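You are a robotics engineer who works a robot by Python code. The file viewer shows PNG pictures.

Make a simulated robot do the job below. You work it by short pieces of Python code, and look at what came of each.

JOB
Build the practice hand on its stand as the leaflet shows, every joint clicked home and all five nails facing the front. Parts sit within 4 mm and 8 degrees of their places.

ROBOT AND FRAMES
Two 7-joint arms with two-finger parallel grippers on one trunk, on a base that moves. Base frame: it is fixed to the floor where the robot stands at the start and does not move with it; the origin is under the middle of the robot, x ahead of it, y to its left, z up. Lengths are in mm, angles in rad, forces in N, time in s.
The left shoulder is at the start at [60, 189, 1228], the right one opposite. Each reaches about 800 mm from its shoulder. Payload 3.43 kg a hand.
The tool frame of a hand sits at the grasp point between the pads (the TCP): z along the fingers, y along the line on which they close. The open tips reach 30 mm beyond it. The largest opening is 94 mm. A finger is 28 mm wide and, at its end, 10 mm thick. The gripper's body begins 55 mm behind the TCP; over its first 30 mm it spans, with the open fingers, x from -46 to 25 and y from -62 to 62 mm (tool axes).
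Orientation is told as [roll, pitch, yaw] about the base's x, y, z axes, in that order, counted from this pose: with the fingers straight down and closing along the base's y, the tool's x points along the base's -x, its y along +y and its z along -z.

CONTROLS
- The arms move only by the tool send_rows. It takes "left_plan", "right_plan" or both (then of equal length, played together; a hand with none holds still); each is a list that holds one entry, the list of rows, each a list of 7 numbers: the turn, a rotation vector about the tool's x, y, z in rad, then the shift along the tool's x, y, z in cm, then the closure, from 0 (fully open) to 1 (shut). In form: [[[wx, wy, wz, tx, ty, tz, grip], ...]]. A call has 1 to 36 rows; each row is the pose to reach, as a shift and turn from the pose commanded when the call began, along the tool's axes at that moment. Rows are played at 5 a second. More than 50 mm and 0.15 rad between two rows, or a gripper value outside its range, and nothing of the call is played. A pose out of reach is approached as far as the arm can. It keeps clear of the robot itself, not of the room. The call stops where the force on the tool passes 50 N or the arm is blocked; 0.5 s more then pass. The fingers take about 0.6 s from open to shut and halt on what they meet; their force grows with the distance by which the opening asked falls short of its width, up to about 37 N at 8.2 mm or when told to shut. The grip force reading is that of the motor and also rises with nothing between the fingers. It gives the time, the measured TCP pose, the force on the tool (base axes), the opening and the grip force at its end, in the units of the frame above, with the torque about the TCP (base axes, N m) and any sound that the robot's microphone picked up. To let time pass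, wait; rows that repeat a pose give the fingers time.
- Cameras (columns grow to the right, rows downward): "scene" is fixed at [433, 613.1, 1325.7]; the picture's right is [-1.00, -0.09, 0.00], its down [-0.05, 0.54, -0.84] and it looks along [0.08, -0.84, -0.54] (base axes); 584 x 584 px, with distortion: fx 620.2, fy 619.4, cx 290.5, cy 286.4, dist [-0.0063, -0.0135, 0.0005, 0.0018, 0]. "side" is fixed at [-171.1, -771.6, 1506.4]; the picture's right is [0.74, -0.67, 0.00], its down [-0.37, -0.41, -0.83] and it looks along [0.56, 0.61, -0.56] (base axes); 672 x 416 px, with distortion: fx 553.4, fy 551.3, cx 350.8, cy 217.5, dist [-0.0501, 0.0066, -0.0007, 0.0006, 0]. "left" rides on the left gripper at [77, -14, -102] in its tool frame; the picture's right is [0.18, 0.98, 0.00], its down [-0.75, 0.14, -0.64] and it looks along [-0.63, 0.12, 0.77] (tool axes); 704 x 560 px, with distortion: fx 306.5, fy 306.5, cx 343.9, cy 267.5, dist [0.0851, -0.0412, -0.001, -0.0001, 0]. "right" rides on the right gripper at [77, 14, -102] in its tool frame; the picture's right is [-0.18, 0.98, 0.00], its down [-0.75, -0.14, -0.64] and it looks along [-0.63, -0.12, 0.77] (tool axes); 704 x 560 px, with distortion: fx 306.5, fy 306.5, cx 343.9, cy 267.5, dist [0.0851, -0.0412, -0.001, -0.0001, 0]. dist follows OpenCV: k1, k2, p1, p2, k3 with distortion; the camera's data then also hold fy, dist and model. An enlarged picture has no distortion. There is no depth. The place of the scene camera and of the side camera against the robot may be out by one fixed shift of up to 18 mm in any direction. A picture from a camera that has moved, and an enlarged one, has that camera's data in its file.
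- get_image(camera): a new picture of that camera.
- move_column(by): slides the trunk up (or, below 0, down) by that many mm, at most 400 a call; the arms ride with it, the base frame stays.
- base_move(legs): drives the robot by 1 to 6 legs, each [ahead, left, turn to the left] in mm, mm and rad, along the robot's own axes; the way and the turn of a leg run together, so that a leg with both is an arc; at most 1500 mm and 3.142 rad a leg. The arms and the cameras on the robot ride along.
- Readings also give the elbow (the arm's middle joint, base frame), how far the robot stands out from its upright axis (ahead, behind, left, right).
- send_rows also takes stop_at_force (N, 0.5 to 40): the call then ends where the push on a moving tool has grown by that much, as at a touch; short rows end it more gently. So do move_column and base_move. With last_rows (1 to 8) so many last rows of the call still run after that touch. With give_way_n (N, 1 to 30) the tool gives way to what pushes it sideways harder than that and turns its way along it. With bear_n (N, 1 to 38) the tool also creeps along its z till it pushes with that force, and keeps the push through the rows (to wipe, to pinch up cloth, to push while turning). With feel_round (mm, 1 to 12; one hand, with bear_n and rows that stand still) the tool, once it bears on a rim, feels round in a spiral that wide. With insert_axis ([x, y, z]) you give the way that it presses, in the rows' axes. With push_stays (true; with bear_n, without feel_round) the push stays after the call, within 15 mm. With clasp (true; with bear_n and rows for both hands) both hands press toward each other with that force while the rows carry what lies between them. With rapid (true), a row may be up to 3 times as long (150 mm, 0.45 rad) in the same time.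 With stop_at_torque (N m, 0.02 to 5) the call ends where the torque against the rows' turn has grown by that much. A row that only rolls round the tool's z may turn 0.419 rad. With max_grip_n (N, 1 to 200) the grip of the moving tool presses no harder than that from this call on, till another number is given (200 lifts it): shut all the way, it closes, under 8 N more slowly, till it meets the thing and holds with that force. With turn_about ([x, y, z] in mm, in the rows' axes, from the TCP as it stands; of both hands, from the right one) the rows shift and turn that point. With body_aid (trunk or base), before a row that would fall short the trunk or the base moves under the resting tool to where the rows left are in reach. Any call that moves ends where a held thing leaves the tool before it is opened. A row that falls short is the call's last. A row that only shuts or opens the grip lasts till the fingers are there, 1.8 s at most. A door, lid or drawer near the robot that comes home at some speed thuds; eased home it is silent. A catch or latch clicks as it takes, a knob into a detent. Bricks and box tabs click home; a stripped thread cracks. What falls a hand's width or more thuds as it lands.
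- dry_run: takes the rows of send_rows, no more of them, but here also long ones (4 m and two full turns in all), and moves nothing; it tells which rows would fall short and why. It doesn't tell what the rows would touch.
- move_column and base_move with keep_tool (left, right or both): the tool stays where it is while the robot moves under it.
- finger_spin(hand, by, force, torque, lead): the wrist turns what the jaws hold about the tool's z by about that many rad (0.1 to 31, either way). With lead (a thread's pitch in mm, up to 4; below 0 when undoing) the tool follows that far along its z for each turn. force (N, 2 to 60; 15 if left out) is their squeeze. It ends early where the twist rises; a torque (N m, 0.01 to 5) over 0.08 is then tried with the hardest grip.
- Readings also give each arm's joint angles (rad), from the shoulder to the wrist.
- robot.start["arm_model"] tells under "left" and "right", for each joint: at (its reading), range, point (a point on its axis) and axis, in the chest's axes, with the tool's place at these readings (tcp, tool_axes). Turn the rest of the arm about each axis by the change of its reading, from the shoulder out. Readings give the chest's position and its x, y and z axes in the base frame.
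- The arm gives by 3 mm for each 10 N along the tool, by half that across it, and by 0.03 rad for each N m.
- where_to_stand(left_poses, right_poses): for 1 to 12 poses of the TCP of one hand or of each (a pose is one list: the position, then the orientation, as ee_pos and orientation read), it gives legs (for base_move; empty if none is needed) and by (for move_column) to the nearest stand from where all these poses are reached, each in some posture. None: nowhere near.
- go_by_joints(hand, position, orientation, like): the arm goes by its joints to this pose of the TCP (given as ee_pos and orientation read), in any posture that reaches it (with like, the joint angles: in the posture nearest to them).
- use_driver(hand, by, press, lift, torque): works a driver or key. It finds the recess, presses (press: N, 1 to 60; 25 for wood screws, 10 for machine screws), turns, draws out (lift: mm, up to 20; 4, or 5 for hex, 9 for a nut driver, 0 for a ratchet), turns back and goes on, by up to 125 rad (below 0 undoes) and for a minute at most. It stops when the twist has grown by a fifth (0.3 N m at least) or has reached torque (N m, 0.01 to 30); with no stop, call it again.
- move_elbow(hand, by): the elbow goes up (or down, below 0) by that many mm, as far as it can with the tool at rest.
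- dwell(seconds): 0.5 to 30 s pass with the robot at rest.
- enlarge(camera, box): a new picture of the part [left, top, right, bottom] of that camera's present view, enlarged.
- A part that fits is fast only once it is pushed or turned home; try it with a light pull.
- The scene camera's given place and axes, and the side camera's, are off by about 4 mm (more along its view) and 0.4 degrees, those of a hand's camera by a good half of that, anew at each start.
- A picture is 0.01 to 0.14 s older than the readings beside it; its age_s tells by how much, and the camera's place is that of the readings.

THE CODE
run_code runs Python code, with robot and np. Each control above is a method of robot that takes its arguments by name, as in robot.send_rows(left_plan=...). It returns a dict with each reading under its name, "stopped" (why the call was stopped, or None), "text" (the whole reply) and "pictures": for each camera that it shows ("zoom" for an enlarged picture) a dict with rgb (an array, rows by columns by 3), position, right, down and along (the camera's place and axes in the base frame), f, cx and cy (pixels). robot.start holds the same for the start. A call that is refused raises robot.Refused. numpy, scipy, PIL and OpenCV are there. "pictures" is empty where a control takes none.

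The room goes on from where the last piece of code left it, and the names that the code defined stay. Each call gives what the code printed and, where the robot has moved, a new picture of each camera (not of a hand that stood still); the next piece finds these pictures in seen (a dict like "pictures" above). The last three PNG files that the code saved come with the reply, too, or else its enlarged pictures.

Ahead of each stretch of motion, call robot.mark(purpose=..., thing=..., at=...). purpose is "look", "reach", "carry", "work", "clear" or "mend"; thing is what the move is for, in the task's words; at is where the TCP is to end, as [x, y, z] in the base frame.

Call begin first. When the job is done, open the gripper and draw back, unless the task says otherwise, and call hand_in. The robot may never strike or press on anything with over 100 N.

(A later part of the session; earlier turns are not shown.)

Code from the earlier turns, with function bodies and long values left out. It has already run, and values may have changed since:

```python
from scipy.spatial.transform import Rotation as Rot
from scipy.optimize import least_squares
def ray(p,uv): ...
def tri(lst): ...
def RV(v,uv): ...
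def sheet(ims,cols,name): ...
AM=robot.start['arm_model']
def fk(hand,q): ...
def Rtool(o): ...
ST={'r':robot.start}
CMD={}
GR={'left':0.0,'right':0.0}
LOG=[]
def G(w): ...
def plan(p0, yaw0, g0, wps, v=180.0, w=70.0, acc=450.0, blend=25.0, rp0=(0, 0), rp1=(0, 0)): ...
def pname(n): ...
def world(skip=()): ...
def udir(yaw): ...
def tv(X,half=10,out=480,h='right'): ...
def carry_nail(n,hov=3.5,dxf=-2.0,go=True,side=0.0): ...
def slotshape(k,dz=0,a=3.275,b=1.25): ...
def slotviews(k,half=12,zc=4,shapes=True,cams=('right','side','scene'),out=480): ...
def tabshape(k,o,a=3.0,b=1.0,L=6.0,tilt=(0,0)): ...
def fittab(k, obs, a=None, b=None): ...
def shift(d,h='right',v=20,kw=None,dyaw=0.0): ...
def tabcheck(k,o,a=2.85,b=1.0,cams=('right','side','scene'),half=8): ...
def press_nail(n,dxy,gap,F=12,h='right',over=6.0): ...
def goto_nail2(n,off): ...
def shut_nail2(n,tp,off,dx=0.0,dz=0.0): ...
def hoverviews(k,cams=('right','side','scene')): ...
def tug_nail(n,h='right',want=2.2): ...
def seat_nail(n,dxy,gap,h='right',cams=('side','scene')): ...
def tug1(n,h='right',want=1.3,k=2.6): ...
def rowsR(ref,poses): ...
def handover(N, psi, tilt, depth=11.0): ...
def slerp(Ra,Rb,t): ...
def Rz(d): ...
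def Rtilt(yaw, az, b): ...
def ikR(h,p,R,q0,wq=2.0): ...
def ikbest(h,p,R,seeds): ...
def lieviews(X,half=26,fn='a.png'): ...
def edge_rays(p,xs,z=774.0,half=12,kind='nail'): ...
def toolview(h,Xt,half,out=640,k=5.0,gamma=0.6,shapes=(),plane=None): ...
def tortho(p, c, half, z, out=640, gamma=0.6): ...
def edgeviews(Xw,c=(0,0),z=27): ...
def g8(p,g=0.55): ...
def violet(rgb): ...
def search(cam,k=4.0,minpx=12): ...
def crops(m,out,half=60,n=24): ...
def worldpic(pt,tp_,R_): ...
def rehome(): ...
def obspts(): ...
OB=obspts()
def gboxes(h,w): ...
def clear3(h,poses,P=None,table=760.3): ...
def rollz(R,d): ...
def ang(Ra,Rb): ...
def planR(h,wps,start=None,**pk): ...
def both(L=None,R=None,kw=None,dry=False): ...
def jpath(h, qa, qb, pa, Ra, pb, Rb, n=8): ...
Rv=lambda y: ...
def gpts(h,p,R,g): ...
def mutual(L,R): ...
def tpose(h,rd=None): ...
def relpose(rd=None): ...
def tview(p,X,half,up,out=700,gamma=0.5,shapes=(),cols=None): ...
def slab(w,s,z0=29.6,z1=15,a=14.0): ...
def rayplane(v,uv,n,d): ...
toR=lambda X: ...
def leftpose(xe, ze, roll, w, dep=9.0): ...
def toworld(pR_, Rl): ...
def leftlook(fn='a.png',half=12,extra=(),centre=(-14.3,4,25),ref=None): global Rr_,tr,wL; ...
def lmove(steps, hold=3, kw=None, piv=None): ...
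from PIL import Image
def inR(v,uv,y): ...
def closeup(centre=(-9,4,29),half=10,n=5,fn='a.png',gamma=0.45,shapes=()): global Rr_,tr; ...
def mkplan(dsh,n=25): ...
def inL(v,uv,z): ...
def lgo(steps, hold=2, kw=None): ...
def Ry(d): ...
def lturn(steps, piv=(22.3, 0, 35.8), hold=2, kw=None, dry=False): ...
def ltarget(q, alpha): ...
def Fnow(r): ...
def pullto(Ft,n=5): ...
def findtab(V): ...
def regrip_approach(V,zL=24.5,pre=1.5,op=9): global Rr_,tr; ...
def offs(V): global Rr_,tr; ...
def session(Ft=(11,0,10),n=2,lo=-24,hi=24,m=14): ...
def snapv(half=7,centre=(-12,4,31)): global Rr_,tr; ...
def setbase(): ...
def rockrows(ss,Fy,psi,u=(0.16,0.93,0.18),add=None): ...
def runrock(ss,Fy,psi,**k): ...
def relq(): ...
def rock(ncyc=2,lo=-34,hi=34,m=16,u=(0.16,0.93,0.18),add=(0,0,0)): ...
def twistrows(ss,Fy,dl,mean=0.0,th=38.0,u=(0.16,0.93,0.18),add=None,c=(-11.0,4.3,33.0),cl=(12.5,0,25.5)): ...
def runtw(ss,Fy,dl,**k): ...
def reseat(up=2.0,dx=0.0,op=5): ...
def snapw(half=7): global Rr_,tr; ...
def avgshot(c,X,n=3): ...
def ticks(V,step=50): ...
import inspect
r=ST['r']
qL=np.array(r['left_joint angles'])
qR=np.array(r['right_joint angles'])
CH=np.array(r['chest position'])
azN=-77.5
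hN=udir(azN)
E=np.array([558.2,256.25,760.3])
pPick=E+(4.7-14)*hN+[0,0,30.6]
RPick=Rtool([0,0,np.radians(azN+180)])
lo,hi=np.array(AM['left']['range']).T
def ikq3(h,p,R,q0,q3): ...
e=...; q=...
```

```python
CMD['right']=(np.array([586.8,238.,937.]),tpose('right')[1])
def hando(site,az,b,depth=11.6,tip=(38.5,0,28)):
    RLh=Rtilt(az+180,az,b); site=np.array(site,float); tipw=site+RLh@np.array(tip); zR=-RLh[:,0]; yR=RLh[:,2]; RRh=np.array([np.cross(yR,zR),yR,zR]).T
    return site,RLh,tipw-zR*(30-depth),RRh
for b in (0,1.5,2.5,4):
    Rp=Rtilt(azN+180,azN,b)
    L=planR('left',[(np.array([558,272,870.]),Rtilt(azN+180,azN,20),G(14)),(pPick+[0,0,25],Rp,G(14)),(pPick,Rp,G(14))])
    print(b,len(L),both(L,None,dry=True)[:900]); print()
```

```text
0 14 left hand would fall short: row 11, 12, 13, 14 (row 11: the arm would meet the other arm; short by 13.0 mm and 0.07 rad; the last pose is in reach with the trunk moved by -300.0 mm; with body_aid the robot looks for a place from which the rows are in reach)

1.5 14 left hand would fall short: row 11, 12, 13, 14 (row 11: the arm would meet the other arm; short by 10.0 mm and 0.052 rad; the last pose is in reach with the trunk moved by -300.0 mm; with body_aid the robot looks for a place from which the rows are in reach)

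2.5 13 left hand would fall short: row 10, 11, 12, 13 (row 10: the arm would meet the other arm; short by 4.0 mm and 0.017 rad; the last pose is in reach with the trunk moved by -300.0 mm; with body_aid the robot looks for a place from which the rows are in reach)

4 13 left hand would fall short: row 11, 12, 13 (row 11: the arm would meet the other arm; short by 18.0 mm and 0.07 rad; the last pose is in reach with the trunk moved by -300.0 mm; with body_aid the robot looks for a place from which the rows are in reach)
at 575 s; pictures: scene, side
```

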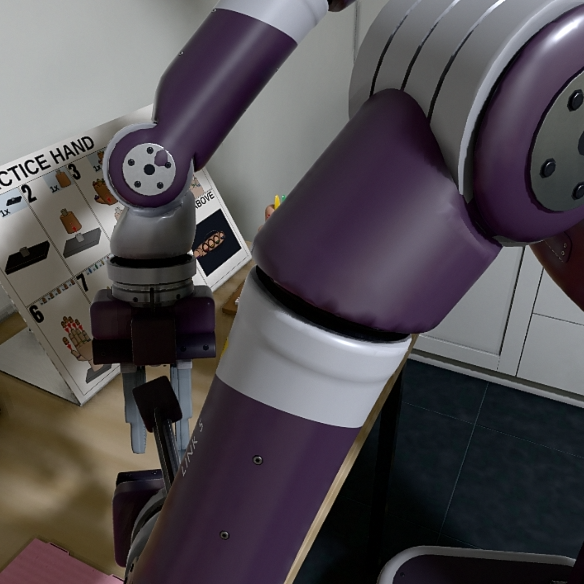

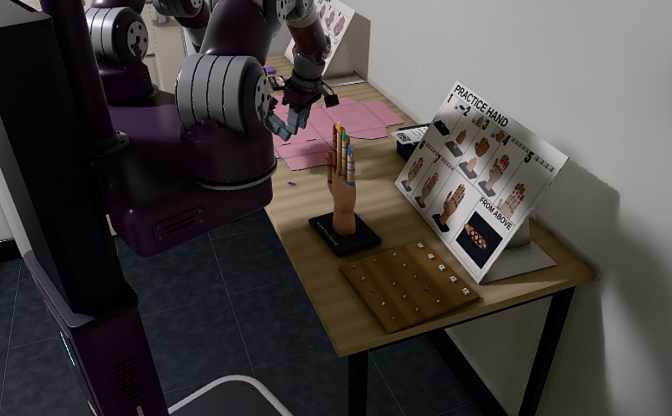

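```python
site,RLh,pRh,RRh=hando([560,250,880],-100,70); print(pRh)
for W_ in ([560,70,1090],[600,90,1070],[640,110,1020],[650,120,980],[620,130,1000]):
    for Rw in (RRh,Rtilt(170,60,10),Rtilt(170,40,15)):
        q,e=ikR('right',np.array(W_,float),Rw,qR); print(W_,np.round(q,2),round(e,1),{k:v[0] for k,v in clear3('right',[(np.array(W_,float),Rw,G(14))]).items() if v[0]<60},min(v[0] for v in mutual([(pPick+[0,0,25],RPick,G(14)),(pPick,RPick,G(14))],[(np.array(W_,float),Rw,G(14))]).values()))
print(len(OB),OB.min(0),OB.max(0)); print([(n,np.round(xy),r_,round(z)) for n,xy,r_,z in world()])
```

```text
[552.05 204.92 923.89]
[560, 70, 1090] [-0.37  0.13  0.81  1.38  0.48  0.69 -2.95] 0.0 {'tip': 59.1} 103.6
[560, 70, 1090] [-0.46  0.23  0.63  1.45  0.15  0.69 -2.61] 0.0 {'tip': 56.1} 101.2
[560, 70, 1090] [-0.48  0.16  0.67  1.54  0.11  0.52 -2.57] 0.0 {'tip': 57.3} 100.3
[600, 90, 1070] [-0.38  0.33  0.76  1.19  0.45  0.73 -2.91] 0.0 {} 78.7
[600, 90, 1070] [-0.46  0.41  0.6   1.25  0.14  0.74 -2.6 ] 0.0 {} 76.1
[600, 90, 1070] [-0.48  0.33  0.65  1.34  0.11  0.57 -2.57] 0.0 {} 75.9
[640, 110, 1020] [-0.39  0.59  0.72  0.96  0.45  0.74 -2.89] 0.0 {} 30.6
[640, 110, 1020] [-0.46  0.66  0.56  1.03  0.14  0.75 -2.6 ] 0.0 {} 31.0
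[640, 110, 1020] [-0.48  0.57  0.63  1.11  0.11  0.57 -2.57] 0.0 {} 31.0
[650, 120, 980] [-0.4   0.72  0.72  0.85  0.46  0.71 -2.89] 0.0 {} 16.7
[650, 120, 980] [-0.47  0.8   0.55  0.93  0.14  0.72 -2.59] 0.0 {} 19.4
[650, 120, 980] [-0.49  0.71  0.63  1.01  0.11  0.54 -2.56] 0.0 {} 19.3
[620, 130, 1000] [-0.44  0.57  0.79  0.96  0.47  0.67 -2.87] 0.0 {} 1.7
[620, 130, 1000] [-0.52  0.66  0.6   1.05  0.14  0.69 -2.55] 0.0 {} 2.5
[620, 130, 1000] [-0.54  0.58  0.66  1.13  0.09  0.51 -2.5 ] 0.0 {} 2.7
5292 [ 492.53 -376.9   760.  ] [ 881.62   64.   1031.92]
[('pinA', array([ 393., -285.]), 2.4, 776), ('pinB', array([ 405., -246.]), 2.4, 776), ('pinC', array([ 416., -206.]), 2.4, 776), ('pinD', array([ 427., -167.]), 2.4, 776), ('pinE', array([ 440., -298.]), 2.4, 776), ('pinF', array([ 451., -259.]), 2.4, 776), ('pinG', array([ 497., -272.]), 2.4, 776), ('pinH', array([ 531., -154.]), 2.4, 776), ('pinI', array([ 486., -311.]), 2.4, 776), ('pinPg', array([ 508., -233.]), 2.4, 776), ('pinPr', array([ 520., -193.]), 2.4, 776), ('pinPp', array([ 462., -220.]), 2.4, 776), ('pinJ', array([ 485., -141.]), 2.4, 776), ('pinPp', array([ 462., -220.]), 2.4, 776), ('pinPy', array([ 438., -128.]), 2.4, 776), ('pinPg', array([ 508., -233.]), 2.4, 776), ('pinPr', array([ 520., -193.]), 2.4, 776), ('palm', array([507., -44.]), 12.5, 909), ('palm', array([510., -33.]), 12.5, 909), ('palm', array([512., -23.]), 12.5, 909), ('palm', array([515., -12.]), 12.5, 909), ('palm', array([518.,  -1.]), 12.5, 909), ('palm', array([521.,   9.]), 12.5, 909), ('palm', array([524.,  20.]), 12.5, 909), ('palm', array([510., -33.]), 17, 880), ('palm', array([515., -12.]), 17, 880), ('palm', array([521.,   9.]), 17, 880), ('kr', array([524.,  20.]), 10, 921), ('ky', array([518.,  -1.]), 10.5, 925), ('kg', array([512.,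 -23.]), 10, 921), ('kb', array([507., -44.]), 9, 913), ('kp', array([530.,  44.]), 10.8, 871), ('Pp', array([533.,  55.]), 10.3, 905), ('Pr', array([524.,  20.]), 9.2, 957), ('Py', array([518.,  -1.]), 9.7, 966), ('Pg', array([512., -23.]), 9.2, 959), ('Pb', array([507., -44.]), 8.3, 942), ('Mr', array([524.,  20.]), 8.6, 979), ('My', array([518.,  -1.]), 8.9, 992), ('Mg', array([512., -23.]), 8.4, 983), ('Mb', array([507., -44.]), 7.6, 960), ('Tp', array([533.,  55.]), 10, 936), ('Tr', array([524.,  20.]), 8.4, 1005), ('Ty', array([518.,  -1.]), 8.8, 1019), ('Tg', array([512., -23.]), 8.4, 1009), ('Tb', array([507., -44.]), 7.6, 984), ('Nr', array([517.,  18.]), 2, 1019), ('Nr', array([518.,  21.]), 2, 1019), ('Nr', array([519.,  25.]), 2, 1019), ('Ny', array([511.,  -4.]), 2, 1032), ('Ny', array([512.,   0.]), 2, 1032), ('Ny', array([513.,   4.]), 2, 1032), ('Ng', array([506., -25.]), 2, 1023), ('Ng', array([507., -21.]), 2, 1023), ('Ng', array([508., -17.]), 2, 1023), ('Nb', array([501., -47.]), 2, 1000), ('Nb', array([502., -43.]), 2, 1000), ('Nb', array([503., -39.]), 2, 1000)]
at 575 s; pictures: none, as the robot has not moved
```

```python
WAIT=np.array([590,85,1080.]); Rwait=Rtilt(170,70,15)
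PRp=planR('right',[(np.array([592,205,965.]),slerp(CMD['right'][1],Rwait,0.1),G(25)),(np.array([595,130,1055.]),slerp(CMD['right'][1],Rwait,0.7),G(14)),(WAIT,Rwait,G(14))])
print(len(PRp),clear3('right',PRp))
for b in (0,1.5,2.5,4):
    Rp=Rtilt(azN+180,azN,b)
    L=[(CMD['left'][0],CMD['left'][1],GR['left'])]*3+planR('left',[(np.array([558,272,870.]),Rtilt(azN+180,azN,20),G(14)),(pPick+[0,0,25],Rp,G(14)),(pPick,Rp,G(14))])
    print(b,len(L),mutual(L,PRp),both(L,PRp,dry=True)[:900]); print()
```

```text
15 {'tip': (80.1, 14, ''), 'fing': (83.4, 14, ''), 'body': (83.8, 6, ''), 'box': (109.5, 14, ''), 'wrist': (98.1, 3, ''), 'cam': (59.4, 0, '')}
0 17 {'tip': (7.9, 0), 'fing': (16.1, 0), 'body': (69.0, 0), 'box': (86.2, 0), 'wrist': (85.1, 0), 'cam': (30.3, 0)} left hand would fall short: row 15, 16, 17 (row 15: joint 5 at its end (1 is at the shoulder); short by 4.0 mm and 0.017 rad; the last pose is in reach with the trunk moved by -300.0 mm; with body_aid the robot looks for a place from which the rows are in reach)

1.5 17 {'tip': (7.9, 0), 'fing': (16.1, 0), 'body': (69.0, 0), 'box': (86.2, 0), 'wrist': (85.1, 0), 'cam': (30.3, 0)} every row is in reach

2.5 16 {'tip': (7.9, 0), 'fing': (16.1, 0), 'body': (69.0, 0), 'box': (86.2, 0), 'wrist': (85.1, 0), 'cam': (30.3, 0)} every row is in reach

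4 16 {'tip': (7.9, 0), 'fing': (16.1, 0), 'body': (69.0, 0), 'box': (86.2, 0), 'wrist': (85.1, 0), 'cam': (30.3, 0)} every row is in reach
at 575 s; pictures: scene, side
```

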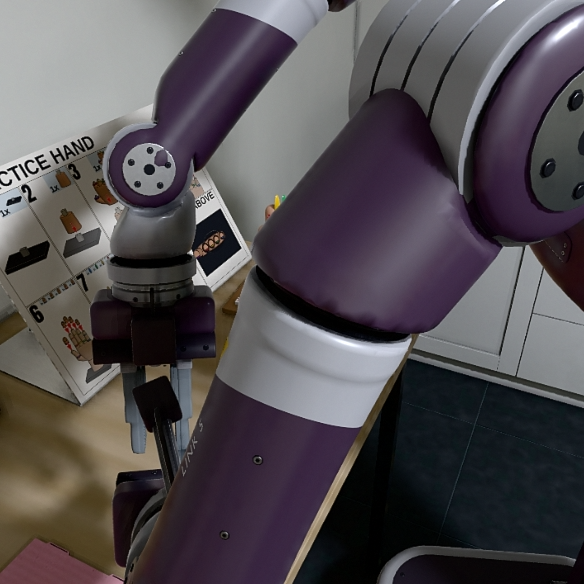

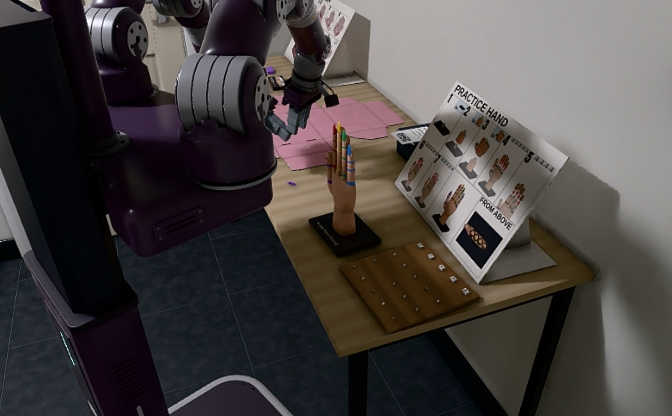

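```python
Rp=Rtilt(azN+180,azN,2.0)
pP=E+4.7*hN-Rp@np.array([14,0,30.2])+[0,0,1.3]; print(pP)
L=[(CMD['left'][0],CMD['left'][1],GR['left'])]*2+planR('left',[(np.array([558,274,868.]),Rtilt(azN+180,azN,20),G(14)),(pP+[0,0,16],Rp,G(14))])
print(len(L),mutual(L,PRp),clear3('left',L)); t_=both(L,PRp,dry=True); print(t_)
if 'every row' in t_:
    robot.mark(purpose='mend',thing=pname('Np'),at=[float(x) for x in pP])
    r=both(L,PRp); print(r['left_joint angles'],r['right_joint angles'],r['chest position'])
```

```text
[555.96 266.35 791.29]
15 {'tip': (7.9, 0), 'fing': (16.1, 0), 'body': (69.0, 0), 'box': (86.2, 0), 'wrist': (85.1, 0), 'cam': (30.3, 0)} {'tip': (16.3, 14, 'table'), 'fing': (43.5, 14, 'table'), 'body': (101.1, 14, 'table'), 'box': (100.3, 14, 'table'), 'wrist': (147.4, 14, ''), 'cam': (88.8, 14, '')}
every row is in reach
left rows 15 err [-0.36  0.65  0.61] rot 0.08
right rows 15 err [-0.9 -1.8 -1.3] rot 0.31
  t 578.4 left [555.6 267.  807.9] [  0.     2.06 102.44] F [ 0.3  0.6 -0.4] w 14.0 gf 0.0
  t 578.4 right [ 589.1   83.2 1078.7] [-15.01   2.46 169.48] F [-0.3  0.  -0.3] w 14.6 gf 0.1
[0.105, 1.073, 0.394, 1.538, -2.875, -0.133, -1.726] [-0.426, 0.255, 0.78, 1.23, 0.293, 0.707, -2.745] [124.1, 45.5, 1220.0]
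at 578 s; pictures: scene, right, left, side
```

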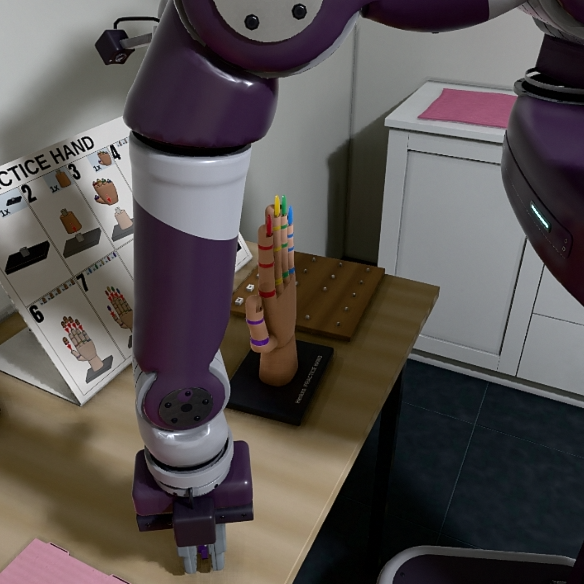

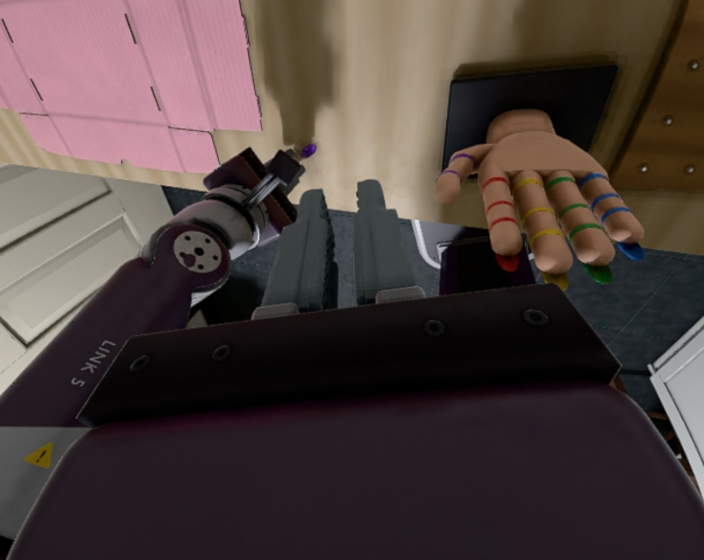

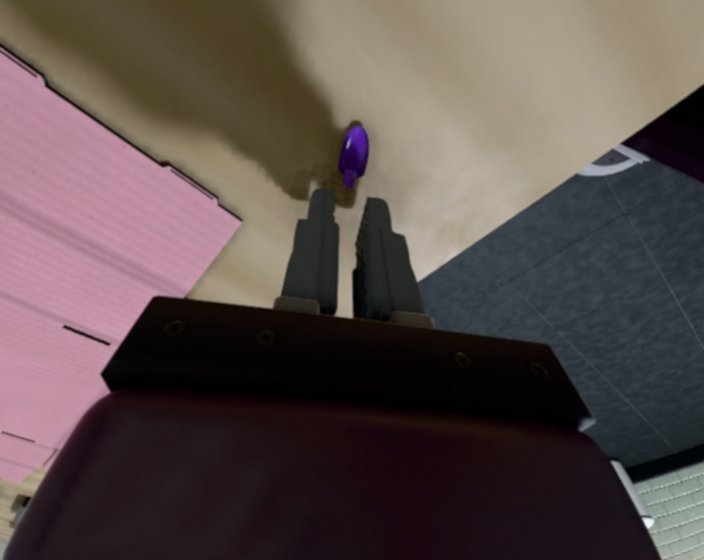

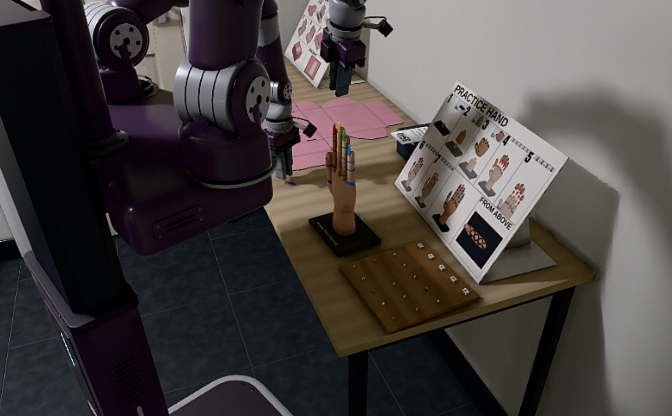

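```python
def tipbox(w,pl,Rl,z1=29.8):
    out=[]
    for s in(-1,1):
        P=np.array([[14,s*w/2,z1],[14,s*(w/2+10.6),z1],[-14,s*(w/2+10.6),z1],[-14,s*w/2,z1],[14,s*w/2,z1],[14,s*w/2,z1-10]]); out.append(P@Rl.T+pl)
    return out
def pickviews(X,half=16,w=None,shapes=True):
    pl,Rl=tpose('left'); w=w or ST['r']['left_gripper_width']; sh=tipbox(w,pl,Rl) if shapes else ()
    Pl=avgshot('left',X); Psd=avgshot('side',X); Psc=avgshot('scene',X)
    V=[tview(Pl,X,half,hN,out=700,gamma=0.55,shapes=sh),tview(Psd,X,half,[0,0,1],out=700,gamma=0.55,shapes=sh),tview(Psc,X,half,[0,0,1],out=700,gamma=0.55,shapes=sh)]
    sheet([ticks(V[0]),ticks(V[1])],2,'a.png'); Image.fromarray(ticks(V[2])).save('b.png'); return V
VP=pickviews(np.array([559.5,251,768.]),half=24)
```

```text
at 578 s; pictures: a.png, b.png
```

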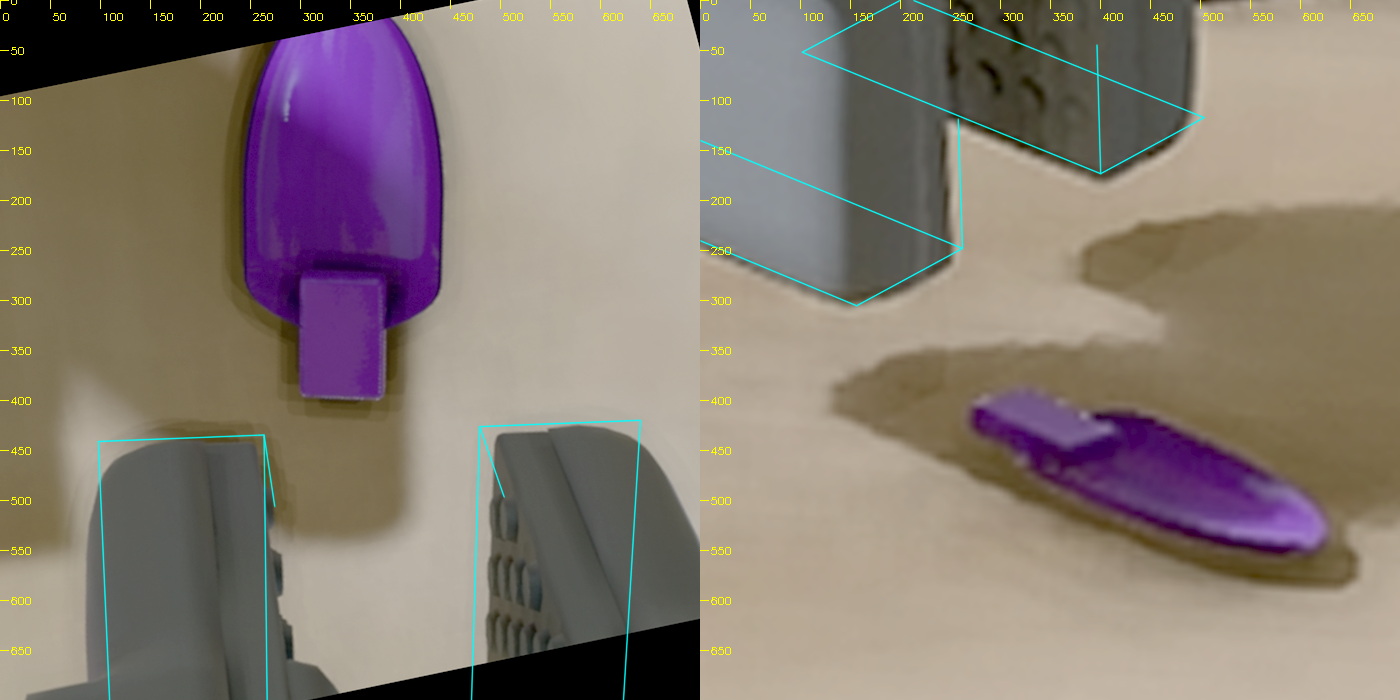

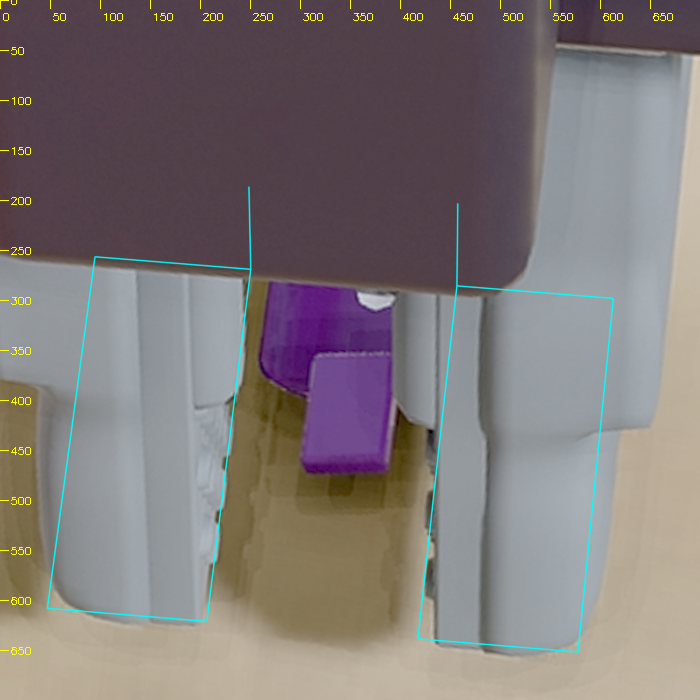

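```python
pl,Rl=tpose('left')
def tri2(obs):
    X=tri([RV(v,uv) for v,uv in obs]); e=[round(float(np.linalg.norm(np.cross(X-ray(*RV(v,uv))[0],ray(*RV(v,uv))[1]))),2) for v,uv in obs]; return X,e
C4={}
for nm,obs in dict(ep=[(VP[0],(303,398)),(VP[1],(325,392)),(VP[2],(303,460))],em=[(VP[0],(383,398)),(VP[1],(273,407)),(VP[2],(388,462))],ip=[(VP[0],(302,278)),(VP[1],(412,427)),(VP[2],(313,353))],im=[(VP[0],(384,277)),(VP[1],(365,445))]).items():
    X,e=tri2(obs); C4[nm]=X; print(nm,X,e,'tool',(X-pl)@Rl)
for nm,obs in dict(fp=[(VP[0],(256,445)),(VP[1],(402,180))],fm=[(VP[0],(495,435)),(VP[1],(250,258))]).items():
    X,e=tri2(obs); print(nm,X,e,'tool',(X-pl)@Rl)
zt=np.mean([c[2] for c in C4.values()])
for uv in[(300,322),(386,327)]:
    X=rayplane(VP[0],uv,[0,0,1],zt-2.3); print('base',X,(X-pl)@Rl)
for uv in[(245,290),(441,290)]:
    X=rayplane(VP[0],uv,[0,0,1],zt-0.3); print('shoulder',X,(X-pl)@Rl)
```

```text
ep [561.08 256.88 761.79] [0.6, 0.53, 0.2] tool [ 9.4  -3.18 46.48]
em [555.56 255.62 762.78] [0.47, 0.61, 0.32] tool [ 9.47  2.49 45.49]
ip [562.96 248.32 762.18] [0.1, 0.19, 0.2] tool [18.17 -3.16 46.4 ]
im [557.59 246.81 763.19] [0.2, 0.2] tool [18.52  2.41 45.41]
fp [566.1 254.7 777.7] [0.34, 0.34] tool [13.18 -7.6  30.69]
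fm [550.93 251.12 778.2 ] [0.3, 0.3] tool [13.42  7.98 30.2 ]
base [562.08 252.4  760.18] [13.92 -3.19 48.25]
base [555.89 251.66 760.18] [13.31  3.03 48.23]
shoulder [566.71 250.03 762.18] [17.31 -7.19 46.37]
shoulder [553.04 247.52 762.18] [16.82  6.7  46.35]
at 578 s; pictures: none, as the robot has not moved
```

```python
c=CMD['left'][0]+0.6*hN-0.5*Rl[:,1]
path=[(c-[0,0,z],Rp,G(w_)) for z,w_ in[(4,10),(9,10),(13,10),(15,10),(16.2,10),(17.2,10),(18.0,10),(18.8,10),(19.6,10),(20.4,10)]]
r=both(path,None,kw=dict(stop_at_force=2.5)); print(r['stopped'])
if r['stopped']: CMD['left']=tpose('left'); CMD['right']=tpose('right')
VP=pickviews(np.array([559.,252,763.]),half=12)
```

```text
left rows 10 err [0.82 1.53 3.81] rot 0.33
  t 580.7 left [557.4 267.4 790.7] [  0.     2.23 102.27] F [ 0.3 -1.  -0.5] w 9.7 gf 0.0
  | stopped in row 9 (left hand): the force on the tool changed by as much as was asked; the commanded pose now li
stopped in row 9 (left hand): the force on the tool changed by as much as was asked; the commanded pose now lies on the row's line, as far along as the tool got
at 581 s; pictures: scene, left, side, a.png, b.png
```

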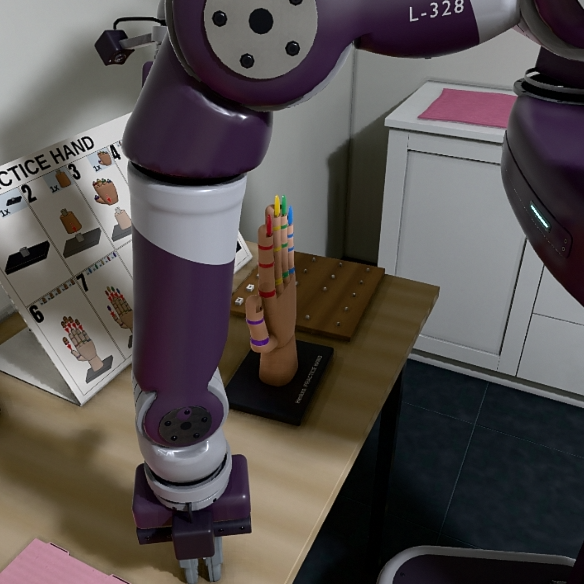

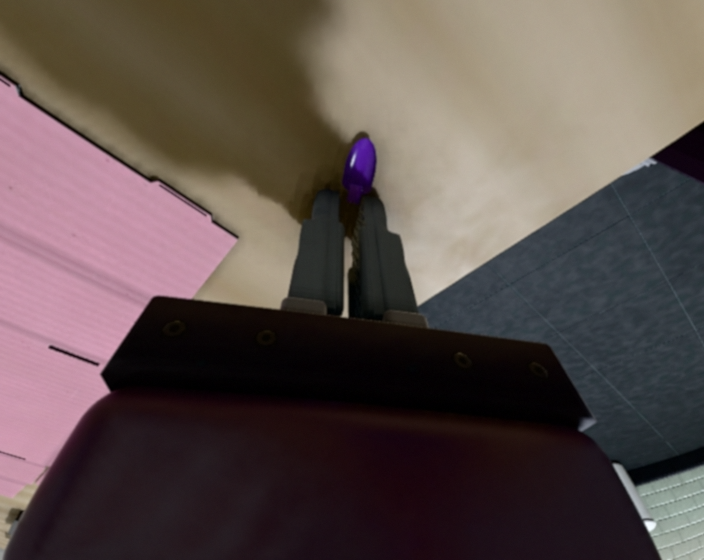

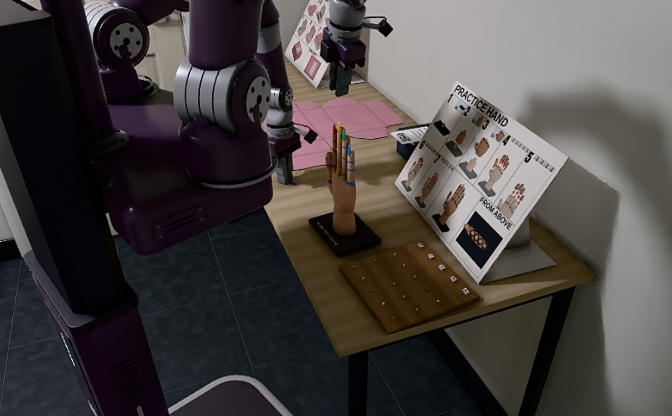

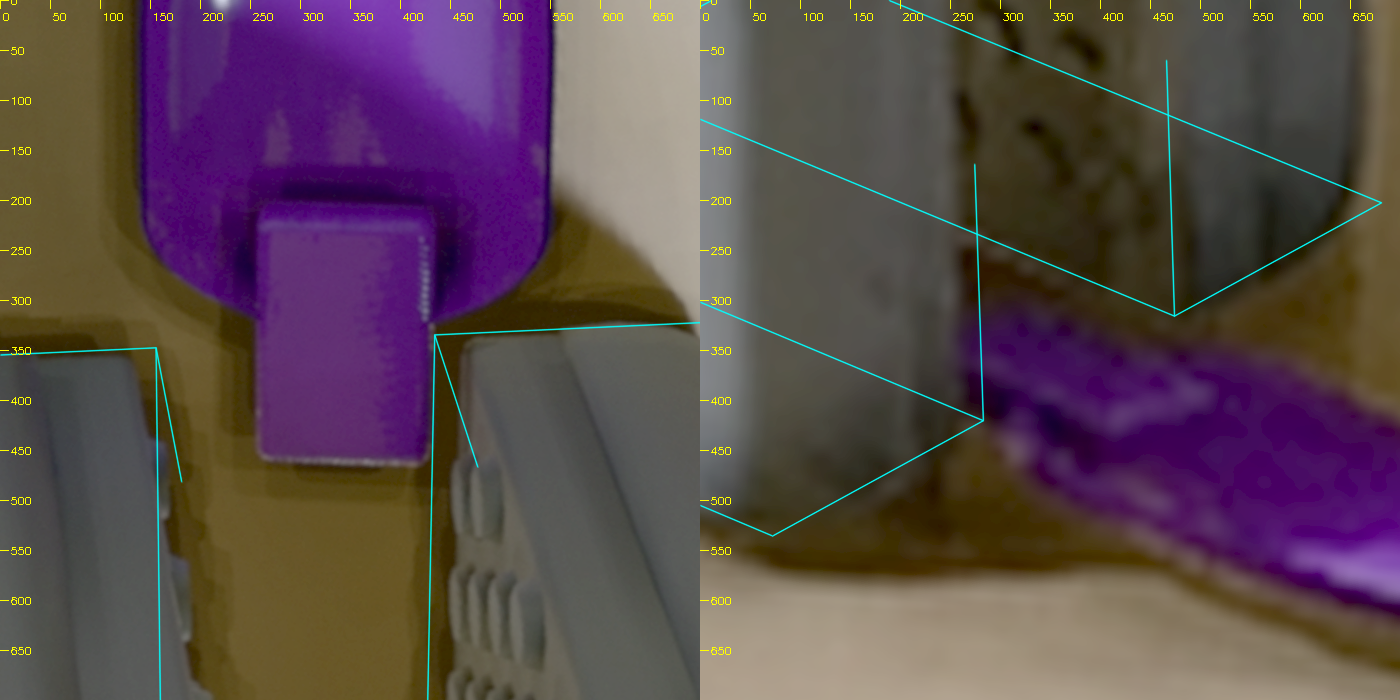

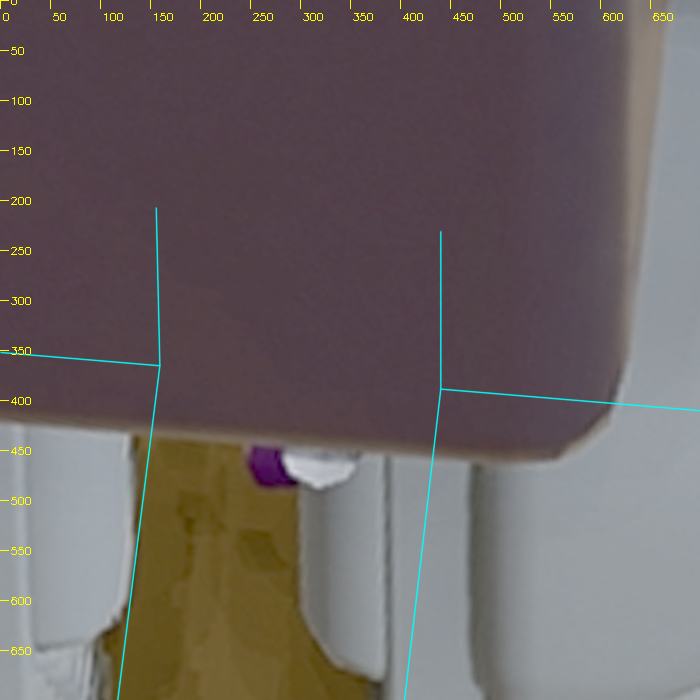

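```python
pl,Rl=tpose('left')
for uv in[(258,462),(430,462),(260,222),(433,222)]:
    X=rayplane(VP[0],uv,[0,0,1],762.5); print(X,(X-pl)@Rl)
c=CMD['left'][0]+1.2*hN+1.5*Rl[:,1]
r=both([(c+[0,0,0.3],CMD['left'][1],GR['left']),(c,CMD['left'][1],GR['left'])],None)
pl,Rl=tpose('left'); X=np.array([559.,252,763.]); sh=tipbox(r['left_gripper_width'],pl,Rl)
VP=[tview(avgshot('left',X),X,12,hN,gamma=0.5,shapes=sh),tview(avgshot('side',X),X,12,[0,0,1],gamma=0.5,shapes=sh)]; sheet([ticks(v) for v in VP],2,'a.png')
```

```text
[561.15 256.88 762.5 ] [ 9.97 -1.43 28.61]
[555.19 255.91 762.5 ] [ 9.65  4.6  28.6 ]
[562.95 248.08 762.5 ] [18.94 -1.32 28.96]
[557.11 247.09 762.5 ] [18.67  4.6  28.95]
left rows 2 err [ 0.41 -1.21  0.3 ] rot 0.29
  t 581.3 left [556.6 264.7 791. ] [  0.     1.95 102.27] F [ 0.  -0.4 -1.1] w 9.7 gf 0.0
at 581 s; pictures: scene, side, a.png
```

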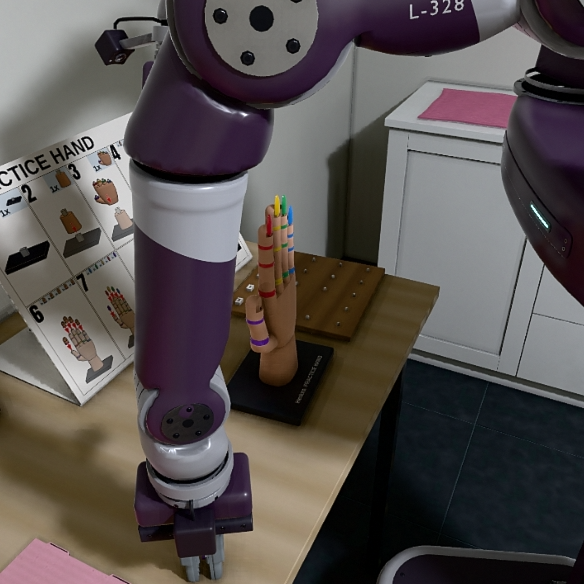

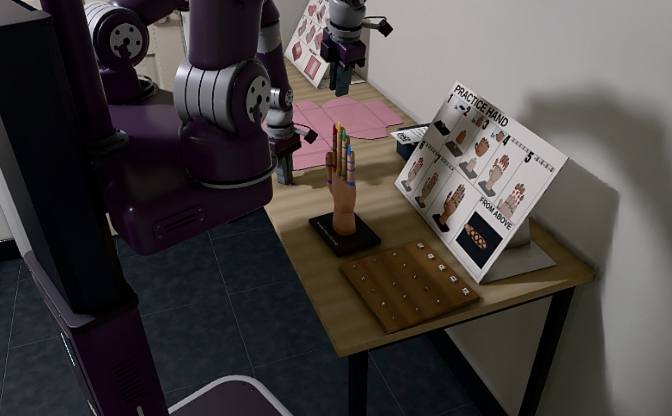

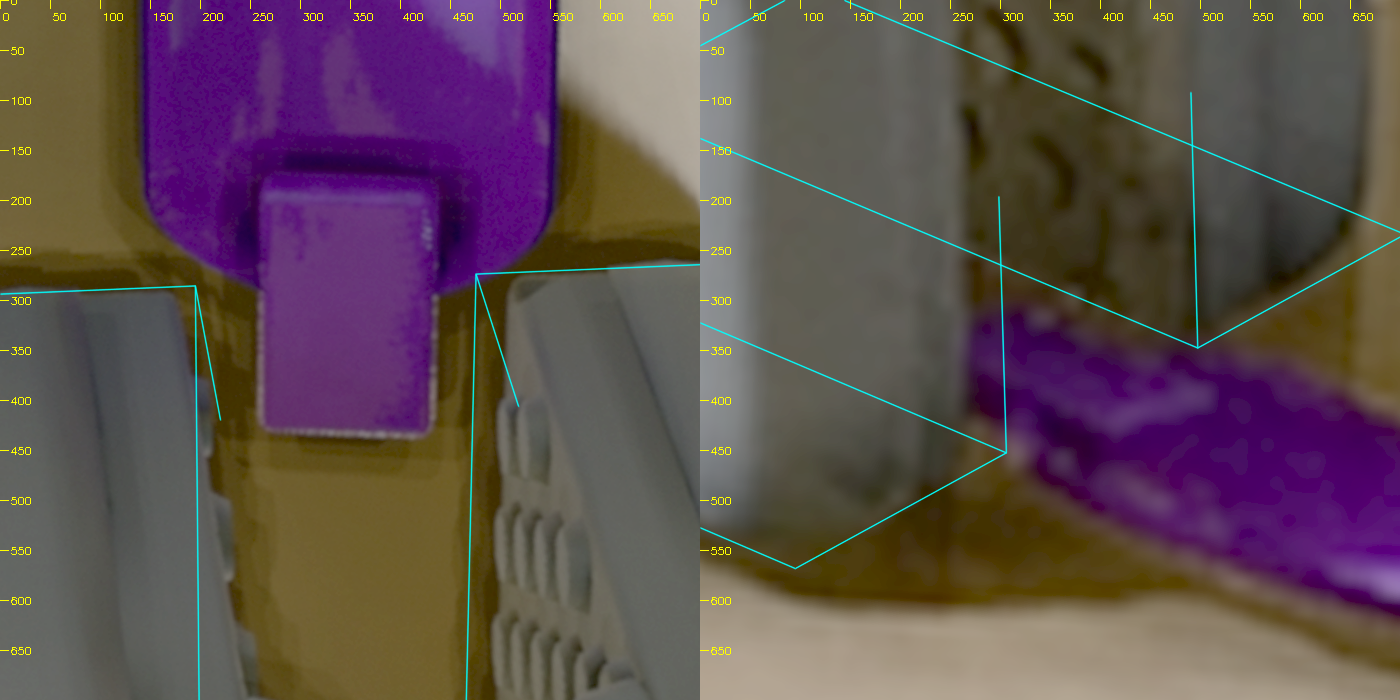

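```python
c=CMD['left'][0]-[0,0,0.8]; R_=CMD['left'][1]
r=both([(c,R_,GR['left'])]*2+[(c,R_,G(6.8))]*2+[(c,R_,G(3.6))]*3,None)
def lview(Xt=(16,0,29),half=12,cams=('left','side'),fn='a.png',up=None):
    pl,Rl=tpose('left'); X=pl+Rl@np.array(Xt,float); sh=tipbox(ST['r']['left_gripper_width'],pl,Rl)
    V=[tview(avgshot(c_,X),X,half,Rl[:,0] if c_=='left' else (np.array([0,0,1.]) if up is None else up),gamma=0.5,shapes=sh) for c_ in cams]; sheet([ticks(v) for v in V],2,fn); return V
VP=lview()
```

```text
left rows 7 err [ 0.51 -0.01  0.6 ] rot 0.25
  t 582.9 left [556.7 265.9 790.5] [  0.06   2.06 102.44] F [ 0.3 -1.1  2.6] w 5.5 gf 6.7
at 583 s; pictures: scene, left, side, a.png
```

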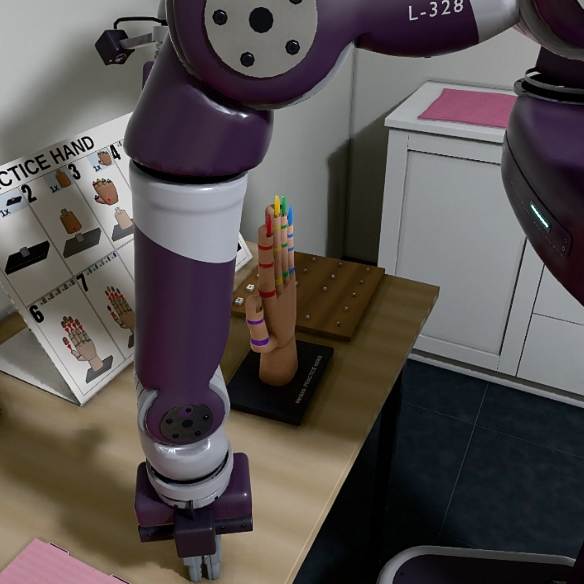

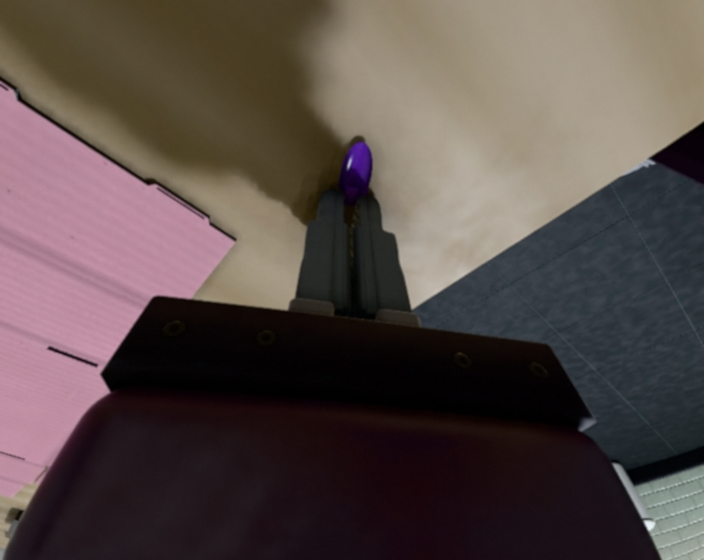

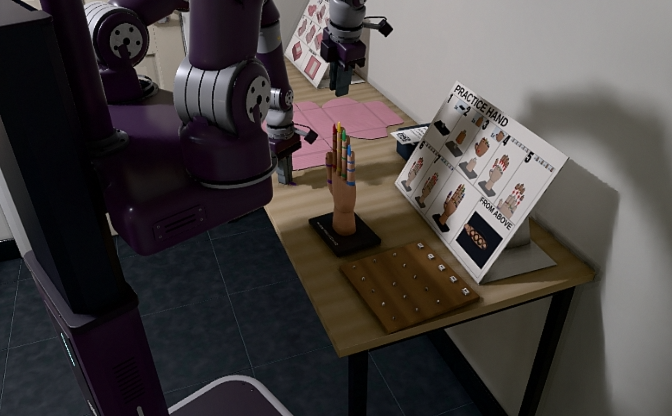

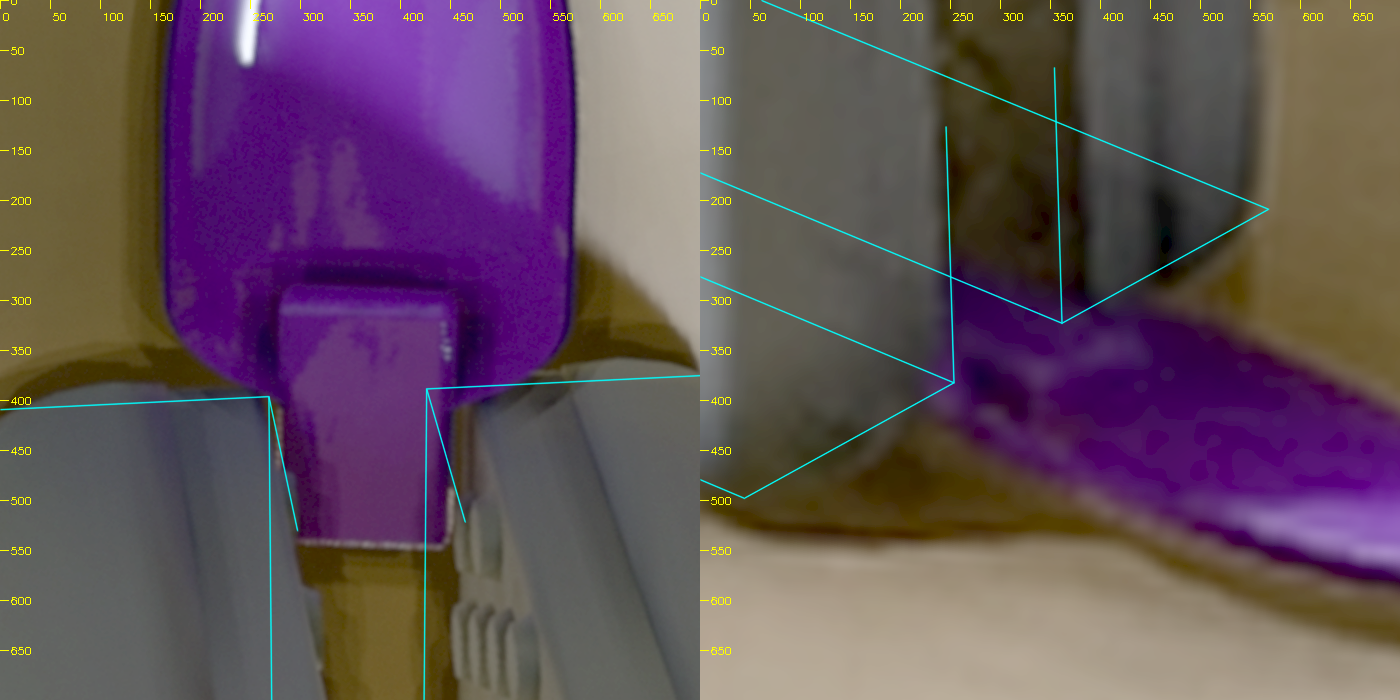

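```python
robot.mark(purpose='mend',thing=pname('Np'),at=[560.,250.,850.])
c=CMD['left'][0]; R_=CMD['left'][1]
r=both([(c+[0,0,z],R_,GR['left']) for z in (1.5,5,10)],None)
VP=lview((22,0,29),20)
```

```text
left rows 3 err [-1.79 -1.41 -0.6 ] rot 0.27
  t 583.9 left [554.4 264.5 799.3] [  0.11   2.06 102.44] F [-0.1 -0.1  0. ] w 5.5 gf 6.9
at 584 s; pictures: scene, left, side, a.png
```

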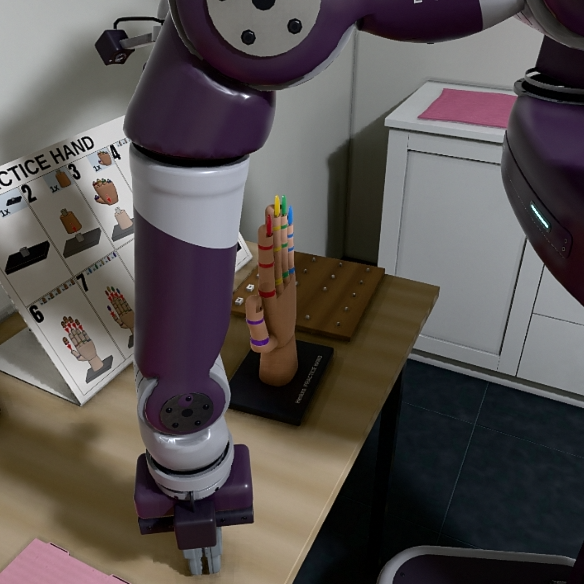

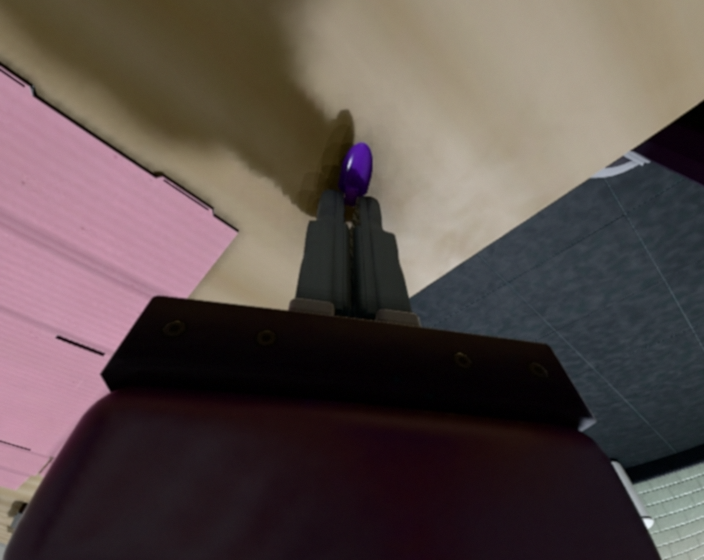

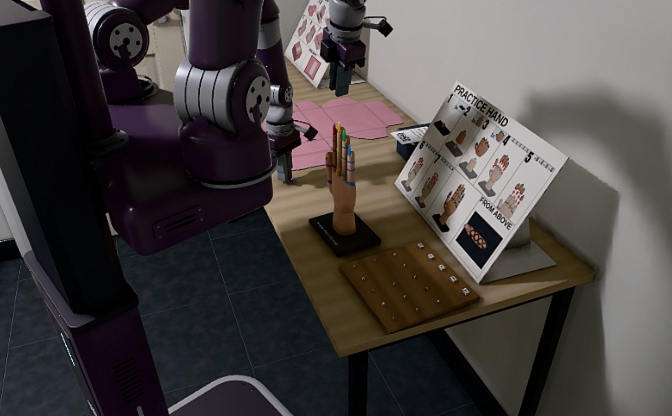

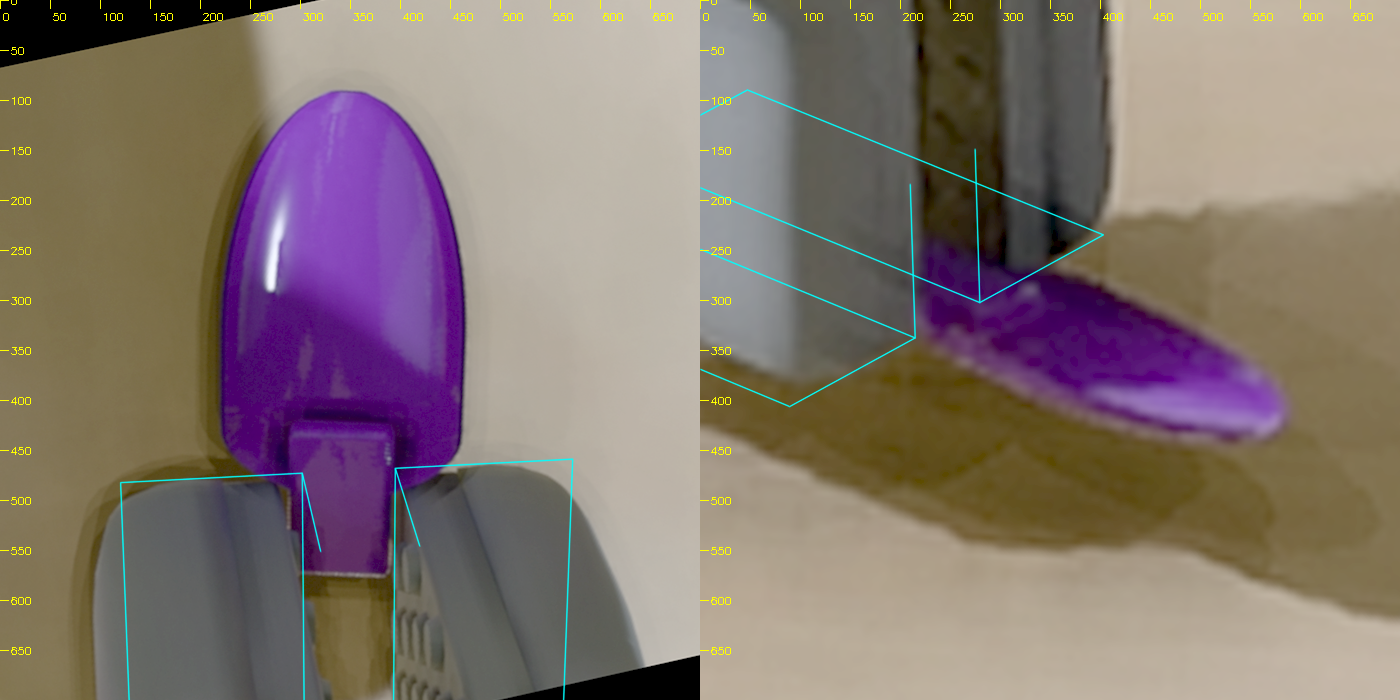

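```python
pl,Rl=tpose('left')
X,e=tri2([(VP[0],(343,91)),(VP[1],(585,412))]); tipL=(X-pl)@Rl; print('tip in left tool',tipL,e)
site,RLh,pRh,RRh=hando([550,250,850],-100,70,tip=(38.0,0,28.8)); print(pRh)
L=planR('left',[(np.array([553,260,822.]),Rtilt(azN+180-4,azN-4,15),GR['left']),(site,RLh,GR['left'])],w=35.,v=120.)
hov=pRh-RRh[:,2]*24
PRp=planR('right',[(pRh-RRh[:,2]*130+[8,-10,0],RRh,G(14)),(hov,RRh,G(14))],v=150.)
PRp=[(CMD['right'][0],CMD['right'][1],GR['right'])]*5+PRp
print(len(L),len(PRp),mutual(L,PRp),clear3('left',L),clear3('right',PRp)); t_=both(L,PRp,dry=True); print(t_)
```

```text
tip in left tool [38.47 -0.9  27.44] [0.61, 0.61]
[541.95 204.35 893.15]
13 15 {'tip': (35.9, 14), 'fing': (36.1, 14), 'body': (70.8, 14), 'box': (100.2, 14), 'wrist': (111.6, 14), 'cam': (40.7, 14)} {'tip': (12.3, 0, 'table'), 'fing': (39.4, 0, 'table'), 'body': (85.0, 12, 'table'), 'box': (63.4, 12, 'table'), 'wrist': (78.6, 12, 'table'), 'cam': (89.8, 0, '')} {'tip': (78.0, 5, ''), 'fing': (76.3, 6, ''), 'body': (54.0, 13, ''), 'box': (92.9, 7, ''), 'wrist': (70.8, 11, ''), 'cam': (71.5, 14, '')}
every row is in reach
at 584 s; pictures: scene, side
```

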